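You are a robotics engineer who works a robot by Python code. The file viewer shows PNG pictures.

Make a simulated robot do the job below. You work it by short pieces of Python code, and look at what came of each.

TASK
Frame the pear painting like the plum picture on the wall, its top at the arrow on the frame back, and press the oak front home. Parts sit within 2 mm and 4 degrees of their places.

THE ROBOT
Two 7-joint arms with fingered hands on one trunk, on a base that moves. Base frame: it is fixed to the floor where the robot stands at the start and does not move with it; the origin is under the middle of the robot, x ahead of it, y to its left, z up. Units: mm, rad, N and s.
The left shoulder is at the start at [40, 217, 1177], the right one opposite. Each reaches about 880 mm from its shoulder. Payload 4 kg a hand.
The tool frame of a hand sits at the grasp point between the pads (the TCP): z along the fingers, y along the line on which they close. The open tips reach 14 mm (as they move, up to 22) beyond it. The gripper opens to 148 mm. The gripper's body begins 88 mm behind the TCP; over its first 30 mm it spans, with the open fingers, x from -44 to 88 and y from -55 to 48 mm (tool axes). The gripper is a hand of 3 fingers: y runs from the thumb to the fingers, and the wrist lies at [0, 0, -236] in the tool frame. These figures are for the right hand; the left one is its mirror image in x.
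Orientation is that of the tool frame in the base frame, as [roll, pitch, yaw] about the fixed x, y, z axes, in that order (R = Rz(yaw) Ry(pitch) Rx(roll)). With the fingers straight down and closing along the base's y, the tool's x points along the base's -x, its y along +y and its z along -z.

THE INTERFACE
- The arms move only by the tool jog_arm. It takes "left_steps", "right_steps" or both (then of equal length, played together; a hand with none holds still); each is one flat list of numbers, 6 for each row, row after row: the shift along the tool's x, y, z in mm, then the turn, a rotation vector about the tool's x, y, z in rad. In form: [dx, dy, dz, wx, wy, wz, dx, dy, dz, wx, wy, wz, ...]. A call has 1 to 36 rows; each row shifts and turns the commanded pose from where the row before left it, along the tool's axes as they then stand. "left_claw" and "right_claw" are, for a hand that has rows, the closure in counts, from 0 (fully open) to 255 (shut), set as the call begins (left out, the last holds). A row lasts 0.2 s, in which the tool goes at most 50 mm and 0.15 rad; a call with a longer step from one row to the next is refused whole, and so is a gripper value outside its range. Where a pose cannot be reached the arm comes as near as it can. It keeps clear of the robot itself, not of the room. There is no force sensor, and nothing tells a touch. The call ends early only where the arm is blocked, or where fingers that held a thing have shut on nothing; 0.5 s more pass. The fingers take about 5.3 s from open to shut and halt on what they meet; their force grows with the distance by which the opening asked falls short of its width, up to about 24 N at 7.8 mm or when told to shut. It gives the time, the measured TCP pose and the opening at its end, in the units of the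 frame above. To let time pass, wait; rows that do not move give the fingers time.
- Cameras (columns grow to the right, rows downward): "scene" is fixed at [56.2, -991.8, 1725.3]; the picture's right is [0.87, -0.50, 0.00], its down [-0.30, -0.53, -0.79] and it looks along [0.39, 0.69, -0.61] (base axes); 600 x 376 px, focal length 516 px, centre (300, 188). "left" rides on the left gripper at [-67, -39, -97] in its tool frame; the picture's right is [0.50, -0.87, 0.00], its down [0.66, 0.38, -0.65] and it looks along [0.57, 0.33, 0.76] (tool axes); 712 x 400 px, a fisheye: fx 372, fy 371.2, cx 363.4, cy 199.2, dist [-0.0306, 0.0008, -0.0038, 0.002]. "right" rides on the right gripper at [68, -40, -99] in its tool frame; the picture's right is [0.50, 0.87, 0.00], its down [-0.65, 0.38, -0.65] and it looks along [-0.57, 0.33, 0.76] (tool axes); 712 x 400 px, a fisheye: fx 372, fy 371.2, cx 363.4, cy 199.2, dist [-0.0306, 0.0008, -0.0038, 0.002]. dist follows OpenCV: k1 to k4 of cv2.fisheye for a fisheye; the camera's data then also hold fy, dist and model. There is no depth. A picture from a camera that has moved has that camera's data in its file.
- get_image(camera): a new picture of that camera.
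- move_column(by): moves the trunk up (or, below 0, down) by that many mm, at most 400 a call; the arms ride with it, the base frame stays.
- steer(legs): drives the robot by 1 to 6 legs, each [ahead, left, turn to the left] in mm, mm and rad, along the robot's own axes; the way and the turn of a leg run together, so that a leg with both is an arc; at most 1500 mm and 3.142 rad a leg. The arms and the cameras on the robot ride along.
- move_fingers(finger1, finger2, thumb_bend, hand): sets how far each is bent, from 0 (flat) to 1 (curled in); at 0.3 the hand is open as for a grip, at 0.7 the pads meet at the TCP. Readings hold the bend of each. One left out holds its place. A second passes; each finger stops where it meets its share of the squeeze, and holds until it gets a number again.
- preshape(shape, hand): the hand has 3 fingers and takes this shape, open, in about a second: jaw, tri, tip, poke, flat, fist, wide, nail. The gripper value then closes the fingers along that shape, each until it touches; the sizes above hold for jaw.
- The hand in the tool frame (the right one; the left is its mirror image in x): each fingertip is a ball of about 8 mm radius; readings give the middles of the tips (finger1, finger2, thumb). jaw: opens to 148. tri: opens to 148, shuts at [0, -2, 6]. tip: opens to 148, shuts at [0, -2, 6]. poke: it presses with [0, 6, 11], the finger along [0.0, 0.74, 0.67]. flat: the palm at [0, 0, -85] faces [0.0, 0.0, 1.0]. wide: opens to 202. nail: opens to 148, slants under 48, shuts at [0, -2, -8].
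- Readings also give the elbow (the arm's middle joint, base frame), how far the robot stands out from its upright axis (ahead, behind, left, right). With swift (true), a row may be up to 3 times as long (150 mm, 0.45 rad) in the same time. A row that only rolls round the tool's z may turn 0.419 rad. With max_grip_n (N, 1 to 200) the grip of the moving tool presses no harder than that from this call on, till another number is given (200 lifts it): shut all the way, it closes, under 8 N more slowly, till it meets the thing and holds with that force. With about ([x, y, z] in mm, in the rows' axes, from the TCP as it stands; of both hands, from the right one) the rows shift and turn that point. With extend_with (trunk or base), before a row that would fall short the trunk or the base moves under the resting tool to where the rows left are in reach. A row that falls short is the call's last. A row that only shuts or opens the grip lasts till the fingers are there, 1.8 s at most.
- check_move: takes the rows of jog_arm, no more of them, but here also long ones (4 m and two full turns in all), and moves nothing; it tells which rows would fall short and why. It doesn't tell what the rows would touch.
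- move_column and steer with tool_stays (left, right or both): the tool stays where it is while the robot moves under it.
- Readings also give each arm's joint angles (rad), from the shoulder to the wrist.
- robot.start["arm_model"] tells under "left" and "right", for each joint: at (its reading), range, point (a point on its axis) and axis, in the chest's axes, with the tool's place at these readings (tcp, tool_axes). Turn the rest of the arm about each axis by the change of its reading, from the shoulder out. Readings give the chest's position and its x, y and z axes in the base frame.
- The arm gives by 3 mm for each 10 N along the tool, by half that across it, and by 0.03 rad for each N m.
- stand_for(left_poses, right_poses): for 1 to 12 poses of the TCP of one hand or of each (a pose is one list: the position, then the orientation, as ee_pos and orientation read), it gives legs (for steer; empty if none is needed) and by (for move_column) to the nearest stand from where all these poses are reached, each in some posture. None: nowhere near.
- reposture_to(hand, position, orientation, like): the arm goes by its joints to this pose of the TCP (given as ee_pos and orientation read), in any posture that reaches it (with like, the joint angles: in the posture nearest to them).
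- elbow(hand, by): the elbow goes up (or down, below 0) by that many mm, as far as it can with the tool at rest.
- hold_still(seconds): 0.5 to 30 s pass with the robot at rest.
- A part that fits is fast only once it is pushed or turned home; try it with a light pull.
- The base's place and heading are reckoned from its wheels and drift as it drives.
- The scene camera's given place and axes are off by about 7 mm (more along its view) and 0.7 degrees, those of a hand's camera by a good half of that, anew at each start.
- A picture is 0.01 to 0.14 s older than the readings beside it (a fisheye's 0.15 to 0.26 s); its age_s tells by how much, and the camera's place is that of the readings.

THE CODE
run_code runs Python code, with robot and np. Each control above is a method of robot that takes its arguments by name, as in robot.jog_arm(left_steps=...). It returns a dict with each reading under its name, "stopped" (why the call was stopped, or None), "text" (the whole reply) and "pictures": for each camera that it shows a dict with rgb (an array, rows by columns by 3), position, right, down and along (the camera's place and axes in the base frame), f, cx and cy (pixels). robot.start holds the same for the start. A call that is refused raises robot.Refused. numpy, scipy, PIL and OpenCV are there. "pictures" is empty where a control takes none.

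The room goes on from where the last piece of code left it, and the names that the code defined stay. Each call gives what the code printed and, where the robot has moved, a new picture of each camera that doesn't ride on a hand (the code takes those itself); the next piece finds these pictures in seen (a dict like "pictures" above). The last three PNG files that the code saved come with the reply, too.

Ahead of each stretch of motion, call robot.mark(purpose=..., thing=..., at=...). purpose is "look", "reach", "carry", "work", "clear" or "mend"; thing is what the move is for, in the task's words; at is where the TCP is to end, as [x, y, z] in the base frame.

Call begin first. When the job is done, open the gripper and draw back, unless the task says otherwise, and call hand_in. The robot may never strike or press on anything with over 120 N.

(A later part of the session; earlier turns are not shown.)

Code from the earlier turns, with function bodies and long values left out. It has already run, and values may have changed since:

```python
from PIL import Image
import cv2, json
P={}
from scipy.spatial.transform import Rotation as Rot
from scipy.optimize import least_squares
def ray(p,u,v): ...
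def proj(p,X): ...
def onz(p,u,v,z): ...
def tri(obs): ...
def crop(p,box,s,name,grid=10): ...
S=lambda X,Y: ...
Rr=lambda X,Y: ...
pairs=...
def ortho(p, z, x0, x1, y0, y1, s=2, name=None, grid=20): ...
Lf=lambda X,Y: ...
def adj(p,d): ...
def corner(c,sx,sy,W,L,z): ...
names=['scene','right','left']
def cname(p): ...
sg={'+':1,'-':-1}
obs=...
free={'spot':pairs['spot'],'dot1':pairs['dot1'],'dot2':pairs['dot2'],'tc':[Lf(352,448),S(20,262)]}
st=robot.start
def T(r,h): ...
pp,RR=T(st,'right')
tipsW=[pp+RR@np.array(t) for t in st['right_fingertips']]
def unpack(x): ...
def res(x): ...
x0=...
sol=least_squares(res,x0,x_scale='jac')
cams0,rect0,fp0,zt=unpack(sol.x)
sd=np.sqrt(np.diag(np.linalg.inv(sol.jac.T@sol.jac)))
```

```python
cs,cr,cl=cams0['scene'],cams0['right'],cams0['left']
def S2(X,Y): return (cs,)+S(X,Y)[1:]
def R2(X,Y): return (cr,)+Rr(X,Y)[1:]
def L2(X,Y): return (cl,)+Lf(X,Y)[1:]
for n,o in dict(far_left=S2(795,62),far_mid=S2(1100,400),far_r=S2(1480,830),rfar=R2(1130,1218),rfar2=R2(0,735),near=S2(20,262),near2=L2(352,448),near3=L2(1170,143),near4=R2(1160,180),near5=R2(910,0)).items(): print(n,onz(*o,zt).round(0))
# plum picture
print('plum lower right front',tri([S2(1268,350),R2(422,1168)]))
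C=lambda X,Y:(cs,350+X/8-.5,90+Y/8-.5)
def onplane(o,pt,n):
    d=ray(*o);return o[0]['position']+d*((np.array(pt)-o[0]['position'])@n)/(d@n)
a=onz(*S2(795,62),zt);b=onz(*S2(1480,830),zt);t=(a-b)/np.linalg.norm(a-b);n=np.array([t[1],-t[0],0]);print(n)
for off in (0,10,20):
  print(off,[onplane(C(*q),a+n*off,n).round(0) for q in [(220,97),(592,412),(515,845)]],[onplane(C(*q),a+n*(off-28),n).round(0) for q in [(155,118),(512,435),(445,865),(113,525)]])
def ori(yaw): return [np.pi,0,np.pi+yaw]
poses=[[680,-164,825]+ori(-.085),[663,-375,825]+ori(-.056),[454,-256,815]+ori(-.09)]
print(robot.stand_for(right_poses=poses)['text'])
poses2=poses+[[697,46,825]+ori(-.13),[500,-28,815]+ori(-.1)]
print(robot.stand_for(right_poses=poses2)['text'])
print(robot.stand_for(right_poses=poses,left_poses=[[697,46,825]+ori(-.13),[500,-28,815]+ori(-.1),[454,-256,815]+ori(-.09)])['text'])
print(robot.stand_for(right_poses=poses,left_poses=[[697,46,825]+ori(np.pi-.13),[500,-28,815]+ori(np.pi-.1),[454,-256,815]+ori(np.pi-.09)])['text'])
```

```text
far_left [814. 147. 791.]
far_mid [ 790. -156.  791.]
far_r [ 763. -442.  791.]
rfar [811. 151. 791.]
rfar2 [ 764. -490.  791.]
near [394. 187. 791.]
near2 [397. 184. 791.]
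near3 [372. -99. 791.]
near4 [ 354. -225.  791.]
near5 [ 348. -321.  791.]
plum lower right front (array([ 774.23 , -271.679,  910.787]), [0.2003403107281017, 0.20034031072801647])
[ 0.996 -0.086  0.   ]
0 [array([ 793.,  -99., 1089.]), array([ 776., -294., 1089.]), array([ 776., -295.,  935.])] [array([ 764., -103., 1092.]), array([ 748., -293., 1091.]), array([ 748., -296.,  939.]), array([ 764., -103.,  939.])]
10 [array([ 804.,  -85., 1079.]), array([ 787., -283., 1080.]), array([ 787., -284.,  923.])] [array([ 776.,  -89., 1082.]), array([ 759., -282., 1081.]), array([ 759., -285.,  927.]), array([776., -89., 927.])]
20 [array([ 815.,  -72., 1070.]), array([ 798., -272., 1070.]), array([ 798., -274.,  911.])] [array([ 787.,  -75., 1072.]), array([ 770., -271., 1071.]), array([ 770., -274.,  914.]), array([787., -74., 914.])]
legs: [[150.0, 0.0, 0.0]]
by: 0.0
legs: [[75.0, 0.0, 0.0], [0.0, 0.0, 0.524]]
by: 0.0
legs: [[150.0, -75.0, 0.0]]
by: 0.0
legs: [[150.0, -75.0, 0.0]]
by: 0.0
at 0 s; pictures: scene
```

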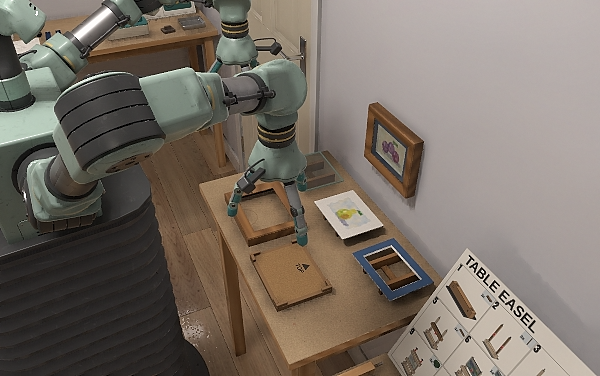

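```python
AM=robot.start['arm_model']
def fk(h,q):
    m=AM[h];Rm=np.eye(3);t=np.zeros(3);pts=[]
    for i in range(7):
        p=np.array(m['point'][i]);ax=np.array(m['axis'][i]);ax=ax/np.linalg.norm(ax)
        pts.append(Rm@p+t)
        Ri=Rot.from_rotvec(ax*(q[i]-m['at'][i])).as_matrix()
        t=t+Rm@(p-Ri@p);Rm=Rm@Ri
    return Rm@np.array(m['tcp'])+t,Rm@np.array(m['tool_axes']).T,np.array(pts)
def Rdown(yaw): return Rot.from_euler('xyz',ori(yaw)).as_matrix()
def ik(h,pos,Rt,q0,chest):
    rg=np.array(AM[h]['range'])
    def f(q):
        p,Rm,_=fk(h,q)
        return np.r_[p+chest-pos,300*Rot.from_matrix(Rm@Rt.T).as_rotvec(),.3*(q-q0)]
    s=least_squares(f,np.clip(q0,rg[:,0]+.02,rg[:,1]-.02),bounds=(rg[:,0],rg[:,1]))
    return s.x,np.linalg.norm(s.fun[:6])
tg={'paint':([680,-164,825],-.085),'mat':([663,-375,825],-.056),'back':([454,-256,815],-.09),'glass':([697,46,825],-.13),'oak':([500,-28,815],-.1)}
for ch in ([4,0,1177],[4,0,1080],[100,0,1177],[100,0,1100],[130,0,1177],[130,-60,1177],[130,0,1120]):
    print(ch)
    for h in ('right','left'):
        for k,(p,y) in tg.items():
            if h=='left' and k in('paint','mat'):continue
            q,e=ik(h,np.array(p),Rdown(y),np.array(st[h+'_joint angles']),np.array(ch));print('  ',h,k,q.round(2),round(e,1))
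crop(P['scene'],(0,120,260,376),4,'a.png')
im=P['left']['rgb'].copy()
for x in (150,200,250,300):
    pts=proj(cl,[[x,y,791] for y in range(-300,301,20)]);cv2.polylines(im,[pts.astype(np.int32)],False,(255,255,0),1)
crop(im,(350,0,712,400),3,'b.png')
im=P['scene']['rgb'].copy()
print(robot.start['stands out'])
```

```text
[4, 0, 1177]
   right paint [-1.15  2.57  0.67  1.6  -1.41  0.8   2.2 ] 164.8
   right mat [-1.15  2.57  0.35  1.31 -1.01  0.79  1.62] 99.8
   right back [-1.15  2.57  0.45  1.92 -1.64  0.72  2.55] 17.2
   right glass [-1.15  2.57  0.85  1.79 -1.56  0.74  2.57] 284.9
   right oak [-1.15  2.57  0.78  2.04 -1.73  0.81  2.78] 161.9
   left back [ 1.26 -0.4  -1.57  0.93 -2.4   1.72 -0.84] 34.1
   left glass [ 1.42 -0.17 -1.93  0.19 -1.73  1.54 -1.79] 34.8
   left oak [ 1.42  0.1  -1.77  1.38 -2.15  1.59 -0.84] 0.0
[4, 0, 1080]
   right paint [-1.15  2.57  0.85  1.5  -1.47  1.08  2.08] 126.2
   right mat [-1.15  2.57  0.53  1.12 -1.15  1.16  1.48] 58.0
   right back [-0.96  2.57  0.49  1.95 -1.46  0.91  2.36] 0.0
   right glass [-1.15  2.57  1.01  1.73 -1.56  0.93  2.48] 251.0
   right oak [-1.15  2.57  1.    1.99 -1.68  1.08  2.66] 120.1
   left back [ 1.49 -0.4  -1.57  0.98 -2.22  1.81 -0.84] 29.6
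   left glass [ 1.57 -0.18 -1.99  0.19 -1.7   1.73 -1.88] 26.9
   left oak [ 1.6   0.12 -1.72  1.46 -2.05  1.72 -0.87] 0.0
[100, 0, 1177]
   right paint [-1.15  2.57  0.66  1.75 -1.51  0.82  2.35] 110.8
   right mat [-1.15  2.57  0.29  1.43 -1.01  0.76  1.68] 36.3
   right back [-1.15  2.52  0.41  2.23 -2.08  0.76  3.  ] 2.4
   right glass [-1.15  2.57  0.86  1.92 -1.63  0.78  2.7 ] 241.6
   right oak [-1.15  2.57  0.78  2.23 -1.86  0.83  3.  ] 141.6
   left back [ 1.19 -0.4  -1.57  1.21 -2.56  1.88 -0.65] 19.4
   left glass [ 1.45  0.11 -1.78  0.96 -2.    1.57 -1.31] 0.0
   left oak [ 1.38  0.16 -1.76  1.77 -2.31  1.68 -0.53] 0.0
[100, 0, 1100]
   right paint [-1.15  2.57  0.83  1.67 -1.53  1.08  2.24] 75.3
   right mat [-1.14  2.55  0.45  1.29 -1.15  1.11  1.57] 0.0
   right back [-0.99  2.39  0.55  2.31 -1.9   1.    2.75] 0.0
   right glass [-1.15  2.57  1.    1.88 -1.61  0.94  2.62] 212.0
   right oak [-1.15  2.57  0.97  2.22 -1.8   1.05  2.92] 105.7
   left back [ 1.41 -0.4  -1.57  1.28 -2.33  1.88 -0.58] 19.0
   left glass [ 1.59  0.14 -1.77  1.05 -1.97  1.69 -1.32] 0.0
   left oak [ 1.53  0.17 -1.69  1.84 -2.19  1.76 -0.54] 0.0
[130, 0, 1177]
   right paint [-1.15  2.57  0.65  1.8  -1.55  0.83  2.42] 96.2
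   right mat [-1.15  2.57  0.26  1.48 -1.02  0.74  1.72] 18.1
   right back [-1.15  2.44  0.43  2.31 -2.15  0.84  3.  ] 11.6
   right glass [-1.15  2.57  0.86  1.96 -1.66  0.79  2.75] 230.2
   right oak [-1.15  2.57  0.78  2.27 -1.85  0.84  3.  ] 139.2
   left back [ 1.15 -0.4  -1.57  1.31 -2.62  1.94 -0.59] 19.0
   left glass [ 1.46  0.18 -1.78  1.17 -2.05  1.57 -1.16] 0.0
   left oak [ 1.36  0.16 -1.76  1.88 -2.36  1.72 -0.44] 0.0
[130, -60, 1177]
   right paint [-1.15  2.57  0.73  1.87 -1.61  0.83  2.53] 128.7
   right mat [-1.15  2.57  0.4   1.6  -1.25  0.76  1.99] 28.4
   right back [-1.15  2.57  0.51  2.29 -1.98  0.81  3.  ] 36.1
   right glass [-1.15  2.57  0.9   2.   -1.67  0.76  2.81] 272.1
   right oak [-1.15  2.57  0.84  2.27 -1.81  0.83  3.  ] 182.5
   left back [ 1.34 -0.32 -1.77  1.47 -2.29  1.71 -0.36] 0.0
   left glass [ 1.46  0.33 -1.79  1.27 -2.05  1.55 -1.2 ] 0.0
   left oak [ 1.36  0.33 -1.76  2.01 -2.38  1.71 -0.47] 0.0
[130, 0, 1120]
   right paint [-1.15  2.57  0.78  1.75 -1.56  1.02  2.33] 67.9
   right mat [-1.12  2.5   0.42  1.44 -1.21  1.    1.69] 0.0
   right back [-1.08  2.32  0.59  2.4  -2.09  1.09  2.86] 0.0
   right glass [-1.15  2.57  0.96  1.94 -1.64  0.91  2.69] 207.1
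   right oak [-1.15  2.57  0.92  2.29 -1.84  1.    3.  ] 111.0
   left back [ 1.33 -0.4  -1.57  1.37 -2.43  1.92 -0.52] 20.0
   left glass [ 1.56  0.2  -1.77  1.23 -2.01  1.65 -1.18] 0.0
   left oak [ 1.47  0.16 -1.7   1.93 -2.26  1.78 -0.44] 0.0
[585.0, 276.0, 368.0, 551.0]
at 0 s; pictures: a.png, b.png
```

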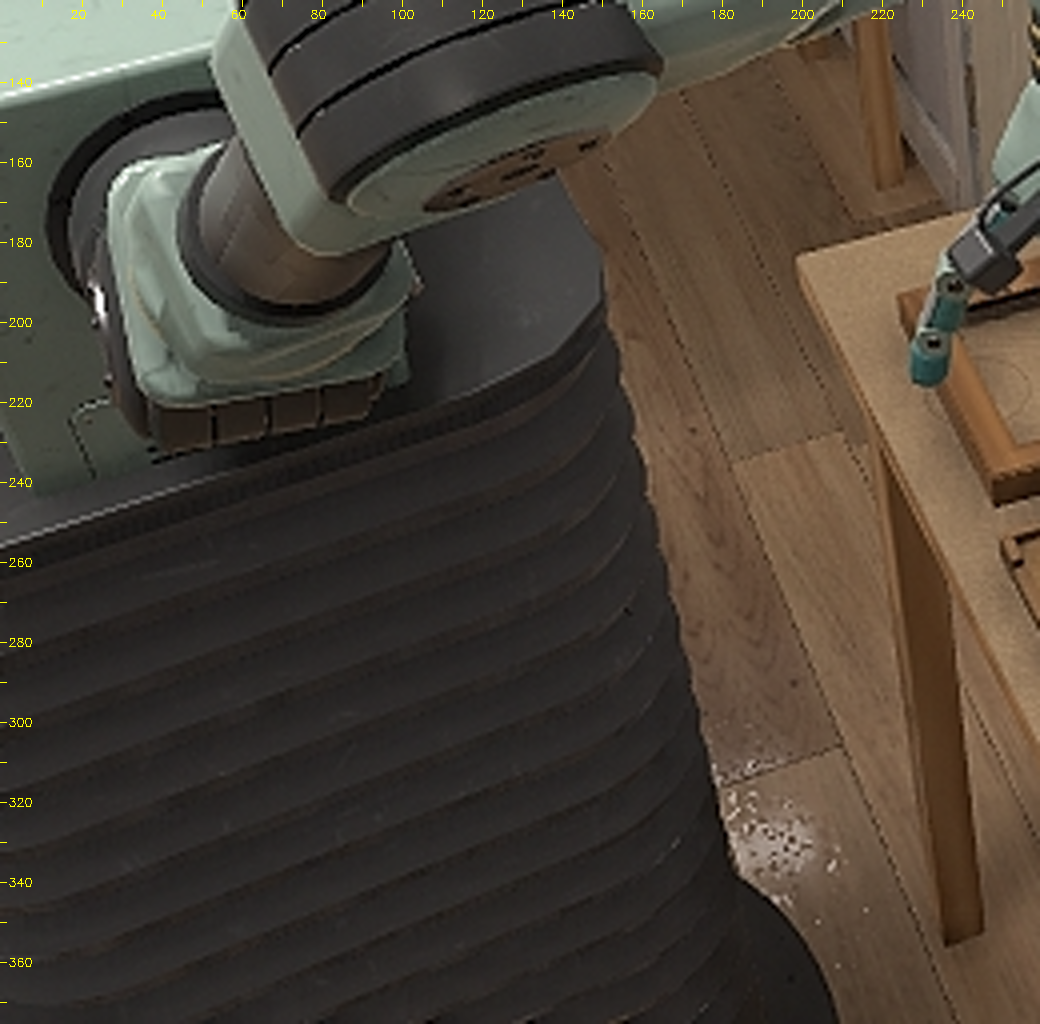

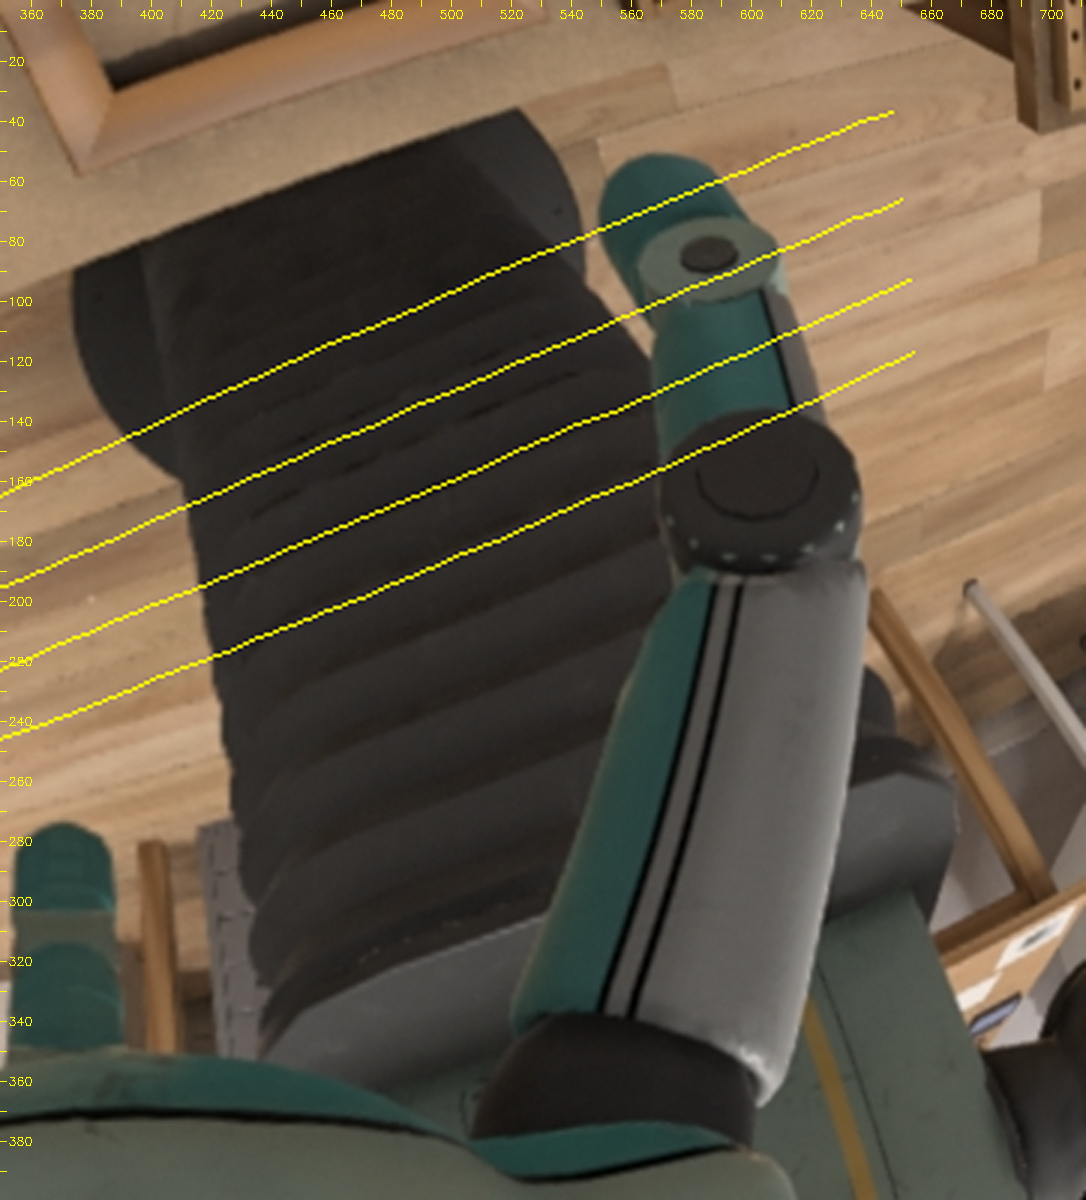

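```python
qr0=np.array(st['right_joint angles']);ql0=np.array(st['left_joint angles'])
print('column front top',tri([(cs,605/4-.5,120+270/4-.5),(cl,350+500/3-.5,925/3-.5)]))
for z in (1000,1030,1060): print(z,onz(cs,605/4-.5,120+285/4-.5,z).round(0),onz(cs,400/4-.5,120+420/4-.5,z).round(0),onz(cl,350+500/3-.5,925/3-.5,z).round(0),onz(cl,350+380/3-.5,970/3-.5,z).round(0))
print('leg',onz(cs,965/4,120+940/4,0), 'base',onz(cs,830/4,120+990/4,150),onz(cl,350+580/3,230/3,150))
def ikm(h,pos,Rt,q0,chest,w=.5):
    rg=np.array(AM[h]['range']);mid=rg.mean(1);hw=(rg[:,1]-rg[:,0])/2
    def f(q):
        p,Rm,_=fk(h,q)
        return np.r_[p+chest-pos,300*Rot.from_matrix(Rm@Rt.T).as_rotvec(),w*((q-mid)/hw)**3]
    s=least_squares(f,np.clip(q0,rg[:,0]+.02,rg[:,1]-.02),bounds=(rg[:,0],rg[:,1]))
    return s.x,np.linalg.norm(s.fun[:6]),np.min(hw-abs(s.x-mid))
qn=np.array([1.5,.3,1.7,1.5,-1.2,1.5,1.0])
rng=np.random.default_rng(0)
ch=np.array([130,-70,1177])
sols=[]
for i in range(25):
    rg=np.array(AM['right']['range'])
    q,e,m=ikm('right',np.array([600,-200,980]),Rdown(-.085),rng.uniform(rg[:,0],rg[:,1]),ch)
    if e<1 and all(np.abs(q-s).max()>.3 for s in sols): sols.append(q);print(q,m)
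for q in sols:
    print('path')
    for s in np.linspace(0,1,7):
        p,Rm,pts=fk('right',qr0+(q-qr0)*s);print((p+ch).round(0),Rm[:,2].round(2),(pts[3]+ch).round(0))
print('poster',onplane((cs,467,249),a+n*15,n))
```

```text
column front top (array([ 213.446,   15.711, 1003.44 ]), [38.03128814468881, 38.03128814468881])
1000 [ 217.  -52. 1000.] [  93. -108. 1000.] [ 143.   42. 1000.] [ 140.   97. 1000.]
1030 [ 211.  -91. 1030.] [  91. -144. 1030.] [ 199.   39. 1030.] [ 196.   86. 1030.]
1060 [ 204. -129. 1060.] [  90. -181. 1060.] [ 254.   36. 1060.] [ 252.   76. 1060.]
leg [437.805 105.103   0.   ] base [284.771  22.458 150.   ] [ -76.276 -295.398  150.   ]
[ 1.741  0.563 -1.697  1.833 -2.005  1.814  2.344] 0.6581408160707967
[ 1.722  0.564 -1.669  1.834  2.276 -1.842  0.356] 0.5864050899089923
path
[ 493. -434. 1130.] [ 0.01 -0.   -1.  ] [ 241. -537. 1433.]
[ 466. -508. 1096.] [ 0.1   0.18 -0.98] [ 171. -609. 1351.]
[ 466. -506. 1026.] [ 0.12  0.37 -0.92] [ 164. -646. 1242.]
[ 500. -439.  968.] [ 0.05  0.52 -0.86] [ 223. -646. 1152.]
[ 541. -340.  946.] [-0.07  0.52 -0.85] [ 323. -610. 1116.]
[ 571. -250.  953.] [-0.13  0.33 -0.93] [ 424. -543. 1146.]
[ 600. -200.  980.] [-0. -0. -1.] [ 486. -455. 1231.]
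path
[ 493. -434. 1130.] [ 0.01 -0.   -1.  ] [ 241. -537. 1433.]
[ 551. -407. 1173.] [ 0.46  0.6  -0.66] [ 171. -608. 1351.]
[ 632. -459. 1228.] [ 0.82  0.57 -0.07] [ 165. -646. 1243.]
[ 715. -495. 1171.] [ 0.96  0.28 -0.  ] [ 223. -646. 1152.]
[ 761. -391. 1055.] [ 0.87  0.31 -0.4 ] [ 322. -610. 1114.]
[ 704. -241.  981.] [ 0.44  0.38 -0.82] [ 423. -544. 1143.]
[ 600. -200.  980.] [ 0. -0. -1.] [ 487. -455. 1226.]
poster [ 775.306 -479.52   914.796]
at 0 s; pictures: none, as the robot has not moved
```

```python
pb,e=tri([(cs,387.5,353.5),(cr,208.7,64.7)]);print('poster bottom-left',pb,e)
nn=np.cross(ray(cr,208.7,64.7),ray(cr,155,152));print('poster top-left',onplane((cs,467,248.5),cr['position'],nn))
def margin(h,p,y,base,z,q0):
    Rb=Rot.from_euler('z',base[2]).as_matrix()
    return ikm(h,Rb.T@(np.array(p)-[base[0],base[1],z]),Rb.T@Rdown(y),q0,np.zeros(3))
qr1=sols[0]
for base in ([95,-90,0],[95,-90,-.086],[95,-120,0],[90,-120,-.086]):
  for z in (1177,):
    print(base,z)
    for h,ks,q0 in (('right',['paint','mat','back'],qr1),('left',['glass','oak','back'],ql0)):
        for k in ks:
          for dz in (0,100):
            q,e,m=margin(h,np.array(tg[k][0])+[0,-8,dz],tg[k][1],base,z,q0);print('  ',h,k,dz,q.round(2),round(e,1),round(m,2))
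```

```text
poster bottom-left [ 553.352 -517.468  736.233] [0.4855810407765694, 0.4855810407765263]
poster top-left [ 703.961 -529.76   996.058]
[95, -90, 0] 1177
   right paint 0 [ 1.45  0.24 -1.78  1.13 -2.03  1.56  2.09] 0.0 0.64
   right paint 100 [ 1.64  0.27 -1.78  1.21 -1.95  1.7   2.06] 0.0 0.67
   right mat 0 [ 1.45  0.69 -1.75  1.3  -2.04  1.54  1.8 ] 0.0 0.81
   right mat 100 [ 1.65  0.72 -1.78  1.37 -2.    1.72  1.74] 0.0 0.78
   right back 0 [ 1.22  0.76 -1.6   2.21 -2.51  1.82  2.56] 0.0 0.3
   right back 100 [ 1.47  0.78 -1.55  2.3  -2.28  1.92  2.56] 0.0 0.21
   left glass 0 [ 1.47  0.29 -1.81  1.07 -1.97  1.54 -1.37] 0.0 0.69
   left glass 100 [ 1.65  0.32 -1.82  1.15 -1.92  1.69 -1.41] 0.0 0.72
   left oak 0 [ 1.5   0.35 -1.91  1.92 -2.2   1.49 -0.49] 0.0 0.59
   left oak 100 [ 1.7   0.38 -1.83  2.   -2.02  1.59 -0.54] 0.0 0.52
   left back 0 [ 1.42 -0.26 -1.83  1.45 -2.17  1.6  -0.39] 0.0 0.14
   left back 100 [ 1.65 -0.25 -1.75  1.53 -1.97  1.65 -0.39] 0.0 0.15
[95, -90, -0.086] 1177
   right paint 0 [ 1.45  0.1  -1.78  0.99 -2.01  1.57  2.  ] 0.0 0.5
   right paint 100 [ 1.63  0.13 -1.78  1.08 -1.94  1.71  1.98] 0.0 0.53
   right mat 0 [ 1.46  0.55 -1.77  1.19 -2.01  1.54  1.74] 0.0 0.79
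   right mat 100 [ 1.65  0.58 -1.79  1.26 -1.97  1.71  1.69] 0.0 0.77
   right back 0 [ 1.27  0.66 -1.65  2.15 -2.47  1.79  2.53] 0.0 0.37
   right back 100 [ 1.5   0.67 -1.59  2.23 -2.25  1.88  2.53] 0.0 0.28
   left glass 0 [ 1.48  0.43 -1.81  1.2  -1.99  1.52 -1.29] 0.0 0.75
   left glass 100 [ 1.66  0.46 -1.82  1.27 -1.94  1.68 -1.33] 0.0 0.75
   left oak 0 [ 1.49  0.45 -1.91  1.99 -2.24  1.51 -0.43] 0.0 0.52
   left oak 100 [ 1.69  0.48 -1.82  2.07 -2.05  1.61 -0.48] 0.0 0.44
   left back 0 [ 1.44 -0.17 -1.85  1.53 -2.15  1.57 -0.3 ] 0.0 0.23
   left back 100 [ 1.66 -0.16 -1.77  1.6  -1.96  1.62 -0.32] 0.0 0.24
[95, -120, 0] 1177
   right paint 0 [ 1.45  0.17 -1.78  1.07 -2.03  1.57  2.11] 0.0 0.57
   right paint 100 [ 1.64  0.2  -1.78  1.16 -1.95  1.71  2.08] 0.0 0.6
   right mat 0 [ 1.45  0.64 -1.76  1.32 -2.05  1.54  1.86] 0.0 0.81
   right mat 100 [ 1.65  0.67 -1.78  1.39 -2.    1.71  1.81] 0.0 0.78
   right back 0 [ 1.22  0.67 -1.61  2.2  -2.52  1.85  2.61] 0.0 0.32
   right back 100 [ 1.46  0.68 -1.54  2.28 -2.29  1.95  2.62] 0.0 0.23
   left glass 0 [ 1.47  0.36 -1.81  1.1  -1.98  1.53 -1.4 ] 0.0 0.76
   left glass 100 [ 1.66  0.38 -1.82  1.18 -1.92  1.69 -1.44] 0.0 0.75
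   left oak 0 [ 1.49  0.44 -1.91  1.97 -2.22  1.5  -0.53] 0.0 0.55
   left oak 100 [ 1.69  0.46 -1.83  2.04 -2.04  1.61 -0.58] 0.0 0.47
   left back 0 [ 1.44 -0.18 -1.85  1.57 -2.16  1.57 -0.34] 0.0 0.22
   left back 100 [ 1.67 -0.17 -1.76  1.64 -1.97  1.62 -0.35] 0.0 0.23
[90, -120, -0.086] 1177
   right paint 0 [ 1.44  0.01 -1.78  0.88 -2.01  1.59  1.98] 0.0 0.41
   right paint 100 [ 1.63  0.05 -1.78  0.98 -1.93  1.72  1.96] 0.0 0.45
   right mat 0 [ 1.46  0.49 -1.78  1.18 -2.01  1.54  1.78] 0.0 0.79
   right mat 100 [ 1.65  0.52 -1.79  1.25 -1.96  1.7   1.74] 0.0 0.77
   right back 0 [ 1.27  0.57 -1.65  2.11 -2.47  1.8   2.57] 0.0 0.39
   right back 100 [ 1.5   0.58 -1.59  2.19 -2.25  1.89  2.58] 0.0 0.32
   left glass 0 [ 1.47  0.48 -1.8   1.19 -1.99  1.53 -1.35] 0.0 0.76
   left glass 100 [ 1.66  0.51 -1.82  1.27 -1.94  1.69 -1.39] 0.0 0.75
   left oak 0 [ 1.48  0.54 -1.9   2.02 -2.25  1.52 -0.5 ] 0.0 0.49
   left oak 100 [ 1.69  0.56 -1.82  2.1  -2.06  1.63 -0.55] 0.0 0.41
   left back 0 [ 1.46 -0.09 -1.87  1.62 -2.15  1.54 -0.28] 0.0 0.31
   left back 100 [ 1.68 -0.08 -1.78  1.7  -1.96  1.6  -0.29] 0.0 0.32
at 0 s; pictures: none, as the robot has not moved
```

```python
LOG=[]
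last=robot.start
def snap(c,tag=''):
    r=robot.get_image(camera=c);p=r['pictures'][c];p['cam']=c;p['tag']=tag
    src=r if (c+'_ee_pos') in r else last
    if c!='scene': p['T']=T(src,c);p['tips']=np.array(src[c+'_fingertips'])
    LOG.append(p);return p
def show(r,h=None):
    global last;last=r
    print('stopped',r['stopped'],'t',r['time_s'])
    for hh in ([h] if h else ['left','right']):
        print(hh,r[hh+'_ee_pos'],r[hh+'_orientation'],'gap',r[hh+'_finger_gap'],r[hh+'_bend'],r[hh+'_fingertips'],'q',r[hh+'_joint angles'])
    print('base',r['robot x, y, heading'],r['chest position'])
def save(p,name,s=2): Image.fromarray(cv2.resize(p['rgb'] if isinstance(p,dict) else p,None,fx=s,fy=s,interpolation=cv2.INTER_CUBIC)).save(name)
robot.mark(purpose='reach',thing='pear painting',at=[462,-487,1125])
r=robot.steer(legs=[[90,-120,0]]);show(r)
save(snap('right','stand'),'a.png');save(snap('left','stand'),'b.png');snap('scene','stand')
print(robot.get_image(camera='right').keys())
```

```text
stopped None t 2.2
left [580.3, -65.1, 1128.2] [3.14, -0.001, -3.141] gap 147.9 [0.3, 0.3, 0.3] [[-71.5, 40.9, 5.8], [70.8, 41.1, 5.5], [0.3, -81.7, 5.5]] q [2.014, 0.325, -1.639, 1.529, -1.841, 2.044, -1.047]
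right [461.9, -486.7, 1126.0] [3.141, 0.0, 3.14] gap 147.7 [0.3, 0.3, 0.3] [[71.3, 40.6, 6.3], [-71.3, 41.4, 6.8], [-0.5, -82.3, 6.4]] q [-0.18, 2.36, 0.22, 2.004, -1.281, 1.482, 1.618]
base [95.5, -121.4, -0.002] [94.4, -120.6, 1175.1]
dict_keys(['stopped', 'text', 'taken', 'pictures'])
at 2 s; pictures: scene, a.png, b.png
```

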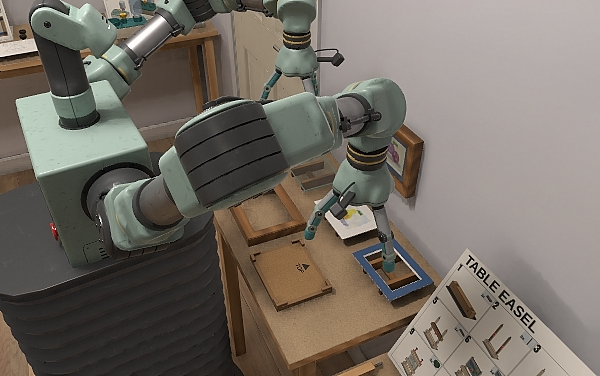

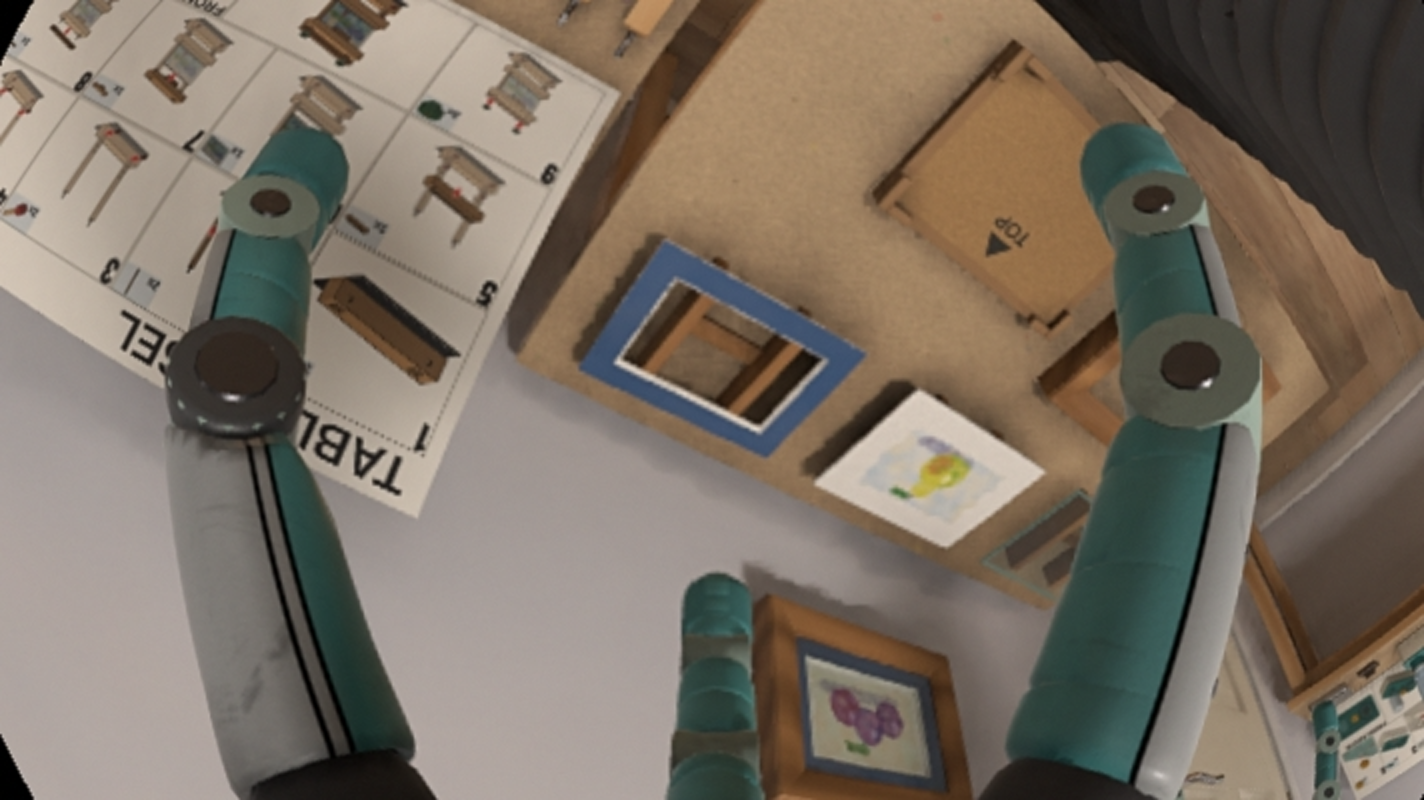

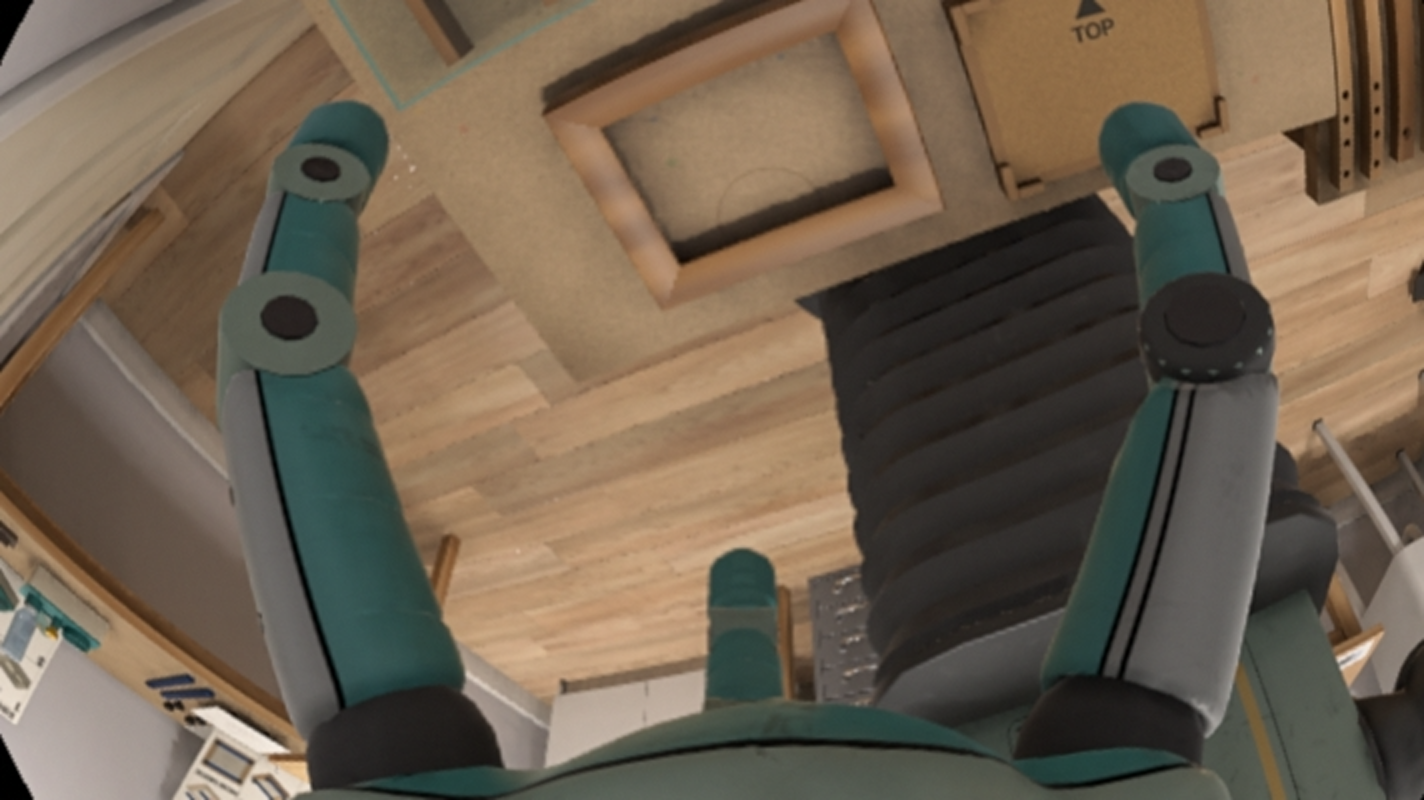

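```python
from scipy.spatial.transform import Slerp
from scipy.ndimage import gaussian_filter1d
def rows_from(p0,R0,poses):
    rows=[]
    for p,Rm in poses:
        rows+=list(R0.T@(p-p0))+list(Rot.from_matrix(R0.T@Rm).as_rotvec());p0,R0=p,Rm
    return [float(v) for v in rows]
def plan(h,wps,Rt=None,step=30,n=None,rnd=0,start=None,ease=True):
    p0,R0=start if start is not None else T(last,h)
    if Rt is None:Rt=R0
    W=np.array([p0]+[np.array(w,float) for w in wps]);s=np.r_[0,np.cumsum(np.linalg.norm(np.diff(W,axis=0),axis=1))]+np.arange(len(W))*1e-6
    u=np.linspace(0,s[-1],400);D=np.stack([np.interp(u,s,W[:,i]) for i in range(3)],1)
    if rnd:
        E=np.r_[2*D[0]-D[:0:-1],D,2*D[-1]-D[-2::-1]];D=gaussian_filter1d(E,rnd/(s[-1]/400),axis=0)[399:799]
    ang=Rot.from_matrix(R0.T@Rt).magnitude()
    if n is None:n=max(1,int(np.ceil(max(s[-1]/step,ang/.09))))
    t=np.arange(1,n+1)/n
    if ease:t=.3*t+.7*(.5-.5*np.cos(np.pi*t))
    sl=Slerp([0,1],Rot.from_matrix([R0,Rt]))
    poses=[(np.array([np.interp(k*s[-1],u,D[:,i]) for i in range(3)]),sl(min(k,1)).as_matrix()) for k in t]
    return rows_from(p0,R0,poses)
def go(h,wps,Rt=None,claw=None,purpose=None,thing=None,kw={},**k):
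    rows=plan(h,wps,Rt,**k)
    if purpose:robot.mark(purpose=purpose,thing=thing,at=[float(v) for v in wps[-1]])
    a={h+'_steps':rows,**kw}
    if claw is not None:a[h+'_claw']=int(claw)
    r=robot.jog_arm(**a);show(r,h);return r
r=go('left',[[695,55,985]],Rdown(-.13),purpose='reach',thing='glass')
print(r['text'])
ch=np.array(last['chest position']);tp=np.array([465,-290,915.])
q,e,m=ikm('right',tp,Rdown(-.085),qr1,ch);print(q,e,m)
for s in np.linspace(0,1,9):
    p,Rm,pts=fk('right',qr0+(q-qr0)*s);print((p+ch).round(0),Rm[:,2].round(2),(pts[3]+ch).round(0),min((p+ch+Rm@np.array(t))[2] for t in last['right_fingertips']))
save(snap('left','wait'),'b.png');print(robot.get_image(camera='left')['taken'])
```

```text
stopped None t 5.1
left [694.8, 54.9, 983.9] [3.139, 0.003, 3.013] gap 147.9 [0.3, 0.3, 0.3] [[-71.5, 40.9, 5.8], [70.8, 41.1, 5.5], [0.3, -81.7, 5.5]] q [1.77, 0.445, -1.803, 1.236, -1.92, 1.796, -1.497]
base [95.5, -121.3, -0.002] [95.8, -119.6, 1176.6]
time_s: 5.1
left_ee_pos: [694.8, 54.9, 983.9]
left_orientation: [3.139, 0.003, 3.013]
left_finger_gap: 147.9
left_shape: jaw
left_bend: [0.3, 0.3, 0.3]
left_fingertips: [[-71.5, 40.9, 5.8], [70.8, 41.1, 5.5], [0.3, -81.7, 5.5]]
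left_joint angles: [1.77, 0.445, -1.803, 1.236, -1.92, 1.796, -1.497]
left_elbow: [466.3, 227.2, 1238.9]
right_ee_pos: [462.7, -487.5, 1125.2]
right_orientation: [3.141, -0.001, 3.14]
right_finger_gap: 147.7
right_shape: jaw
right_bend: [0.3, 0.3, 0.3]
right_fingertips: [[71.3, 40.6, 6.3], [-71.3, 41.4, 6.8], [-0.5, -82.3, 6.4]]
right_joint angles: [-0.178, 2.36, 0.218, 2.004, -1.281, 1.482, 1.616]
right_elbow: [207.1, -589.5, 1432.7]
left joints allow a turn about the tool's z of: [1.396, -4.887]
trunk travel left (down, up): [-348.0, 158.0]
robot x, y, heading: [95.5, -121.3, -0.002]
stands out: [692.0, 276.0, 422.0, 550.0]
chest position: [95.8, -119.6, 1176.6]
chest axes: [[1.0, -0.0007, -0.0042], [0.0007, 1.0, 0.0008], [0.0042, -0.0008, 1.0]]
[ 1.485  0.761 -1.57   2.261 -2.263  1.902  2.544] 0.0016480792975635838 0.25222531563920336
[ 458. -484. 1129.] [ 0.01 -0.   -1.  ] [ 206. -587. 1433.] 1122.6812542445132
[ 425. -540. 1100.] [ 0.03  0.08 -1.  ] [ 155. -638. 1382.] 1087.2203774683076
[ 401. -557. 1050.] [ 0.03  0.18 -0.98] [ 128. -675. 1314.] 1029.5665611876932
[ 395. -539.  996.] [-0.    0.28 -0.96] [ 131. -696. 1241.] 968.9751454874572
[ 403. -494.  950.] [-0.05  0.35 -0.94] [ 163. -700. 1175.] 920.4568549828116
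[ 419. -435.  921.] [-0.1   0.36 -0.93] [ 219. -687. 1128.] 891.3246036760733
[ 435. -375.  908.] [-0.13  0.3  -0.95] [ 287. -659. 1108.] 881.7902874351278
[ 449. -324.  907.] [-0.1   0.17 -0.98] [ 357. -617. 1118.] 888.5087668494165
[ 465. -290.  915.] [-0. -0. -1.] [ 415. -565. 1155.] 908.1997896611841
at 5 s; pictures: scene, b.png
```

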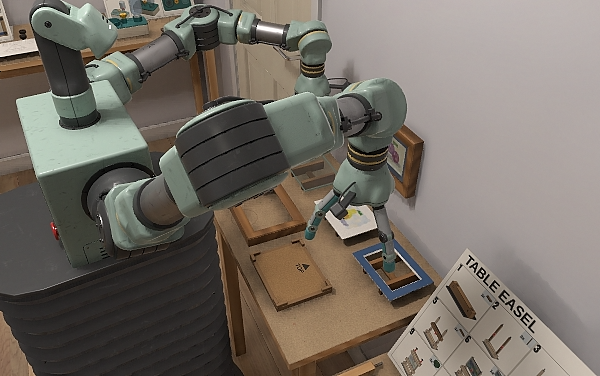

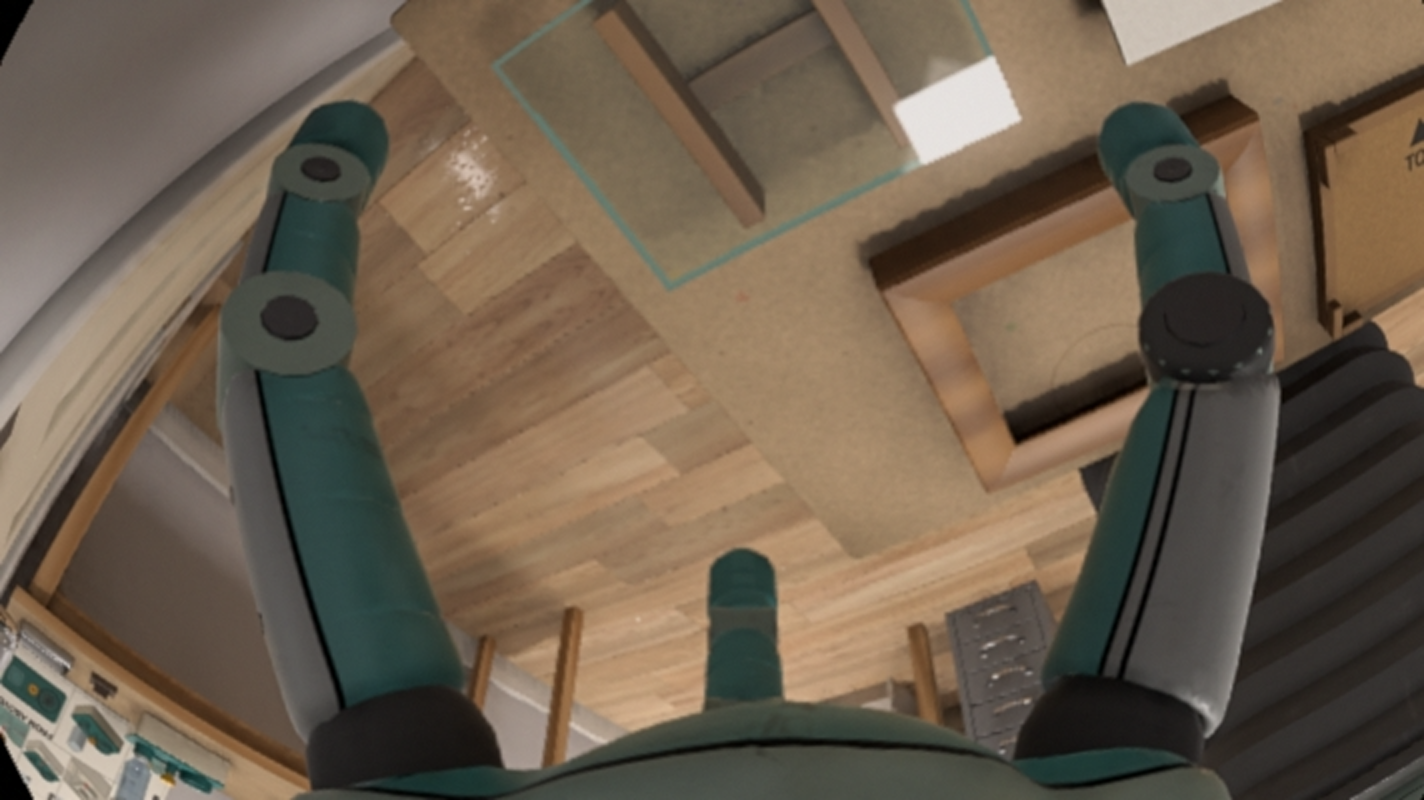

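```python
tp=np.array([450,-290,915.])
q,e,m=ikm('right',tp,Rdown(-.085),qr1,ch);print(q,e,m)
robot.mark(purpose='reach',thing='pear painting',at=list(map(float,tp)))
r=robot.reposture_to(hand='right',position=list(map(float,tp)),orientation=[np.pi,0,np.pi-.085],like=[float(v) for v in q]);show(r)
save(snap('right','overback'),'a.png');snap('scene','overback')
```

```text
[ 1.463  0.768 -1.547  2.316 -2.284  1.931  2.576] 0.0019525669669217926 0.19687929868499054
stopped None t 9.7
left [695.4, 56.8, 983.3] [3.141, 0.003, 3.013] gap 147.9 [0.3, 0.3, 0.3] [[-71.5, 40.9, 5.8], [70.8, 41.1, 5.5], [0.3, -81.7, 5.5]] q [1.77, 0.447, -1.803, 1.241, -1.92, 1.796, -1.494]
right [450.0, -289.8, 914.1] [-3.138, 0.0, 3.059] gap 147.7 [0.3, 0.3, 0.3] [[71.3, 40.6, 6.3], [-71.3, 41.4, 6.8], [-0.5, -82.3, 6.4]] q [1.454, 0.759, -1.524, 2.334, -2.3, 1.962, 2.58]
base [95.5, -121.3, -0.002] [96.5, -120.7, 1176.7]
at 10 s; pictures: scene, a.png
```

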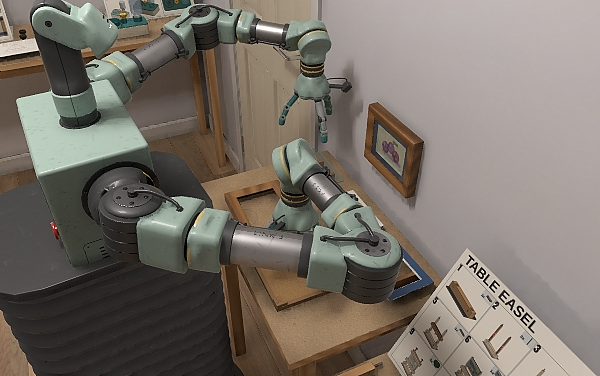

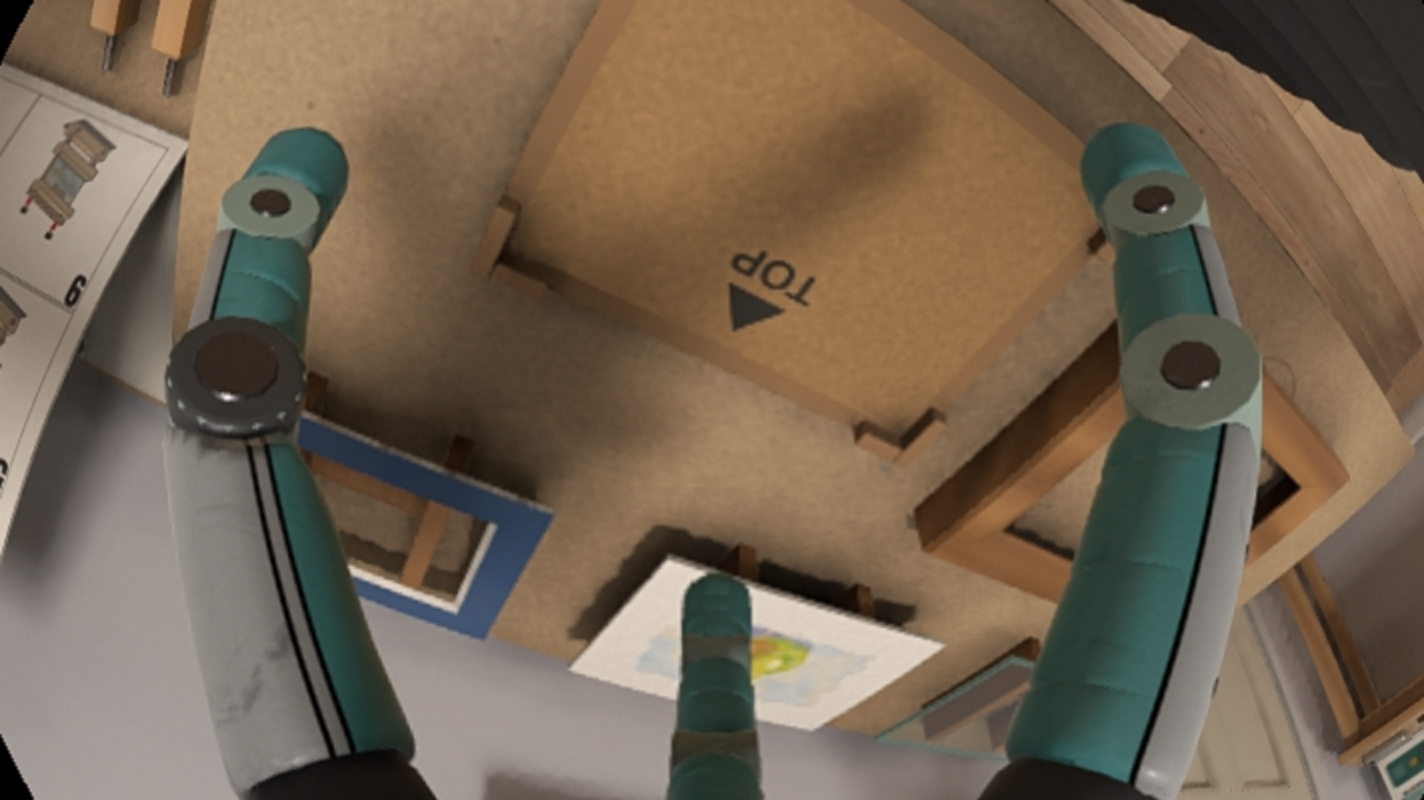

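```python
snap('left','wait2')
robot.mark(purpose='reach',thing='pear painting',at=[668,-180,862])
r=robot.preshape(shape='wide',hand='right');show(r,'right')
save(snap('right','overback_wide'),'b.png')
r=go('right',[[600,-215,895],[668,-180,862]],Rdown(-.085),claw=45)
save(snap('right','overpaint'),'a.png');snap('scene','overpaint')
```

```text
stopped None t 10.6
right [449.9, -289.7, 914.3] [-3.138, 0.0, 3.059] gap 200.9 [0.04, 0.04, 0.0] [[95.2, 55.2, -12.0], [-95.4, 54.7, -11.9], [0.6, -107.5, -13.0]] q [1.454, 0.759, -1.524, 2.334, -2.3, 1.962, 2.58]
base [95.5, -121.3, -0.002] [96.5, -120.7, 1176.7]
stopped None t 12.9
right [667.8, -178.3, 862.9] [-3.141, -0.002, 3.053] gap 166.2 [0.23, 0.23, 0.19] [[78.9, 45.1, 0.0], [-79.5, 45.3, 0.4], [0.6, -91.7, -0.4]] q [1.435, 0.251, -1.576, 1.255, -2.25, 1.799, 2.107]
base [95.5, -121.3, -0.002] [98.1, -120.3, 1176.9]
at 13 s; pictures: scene, b.png, a.png
```

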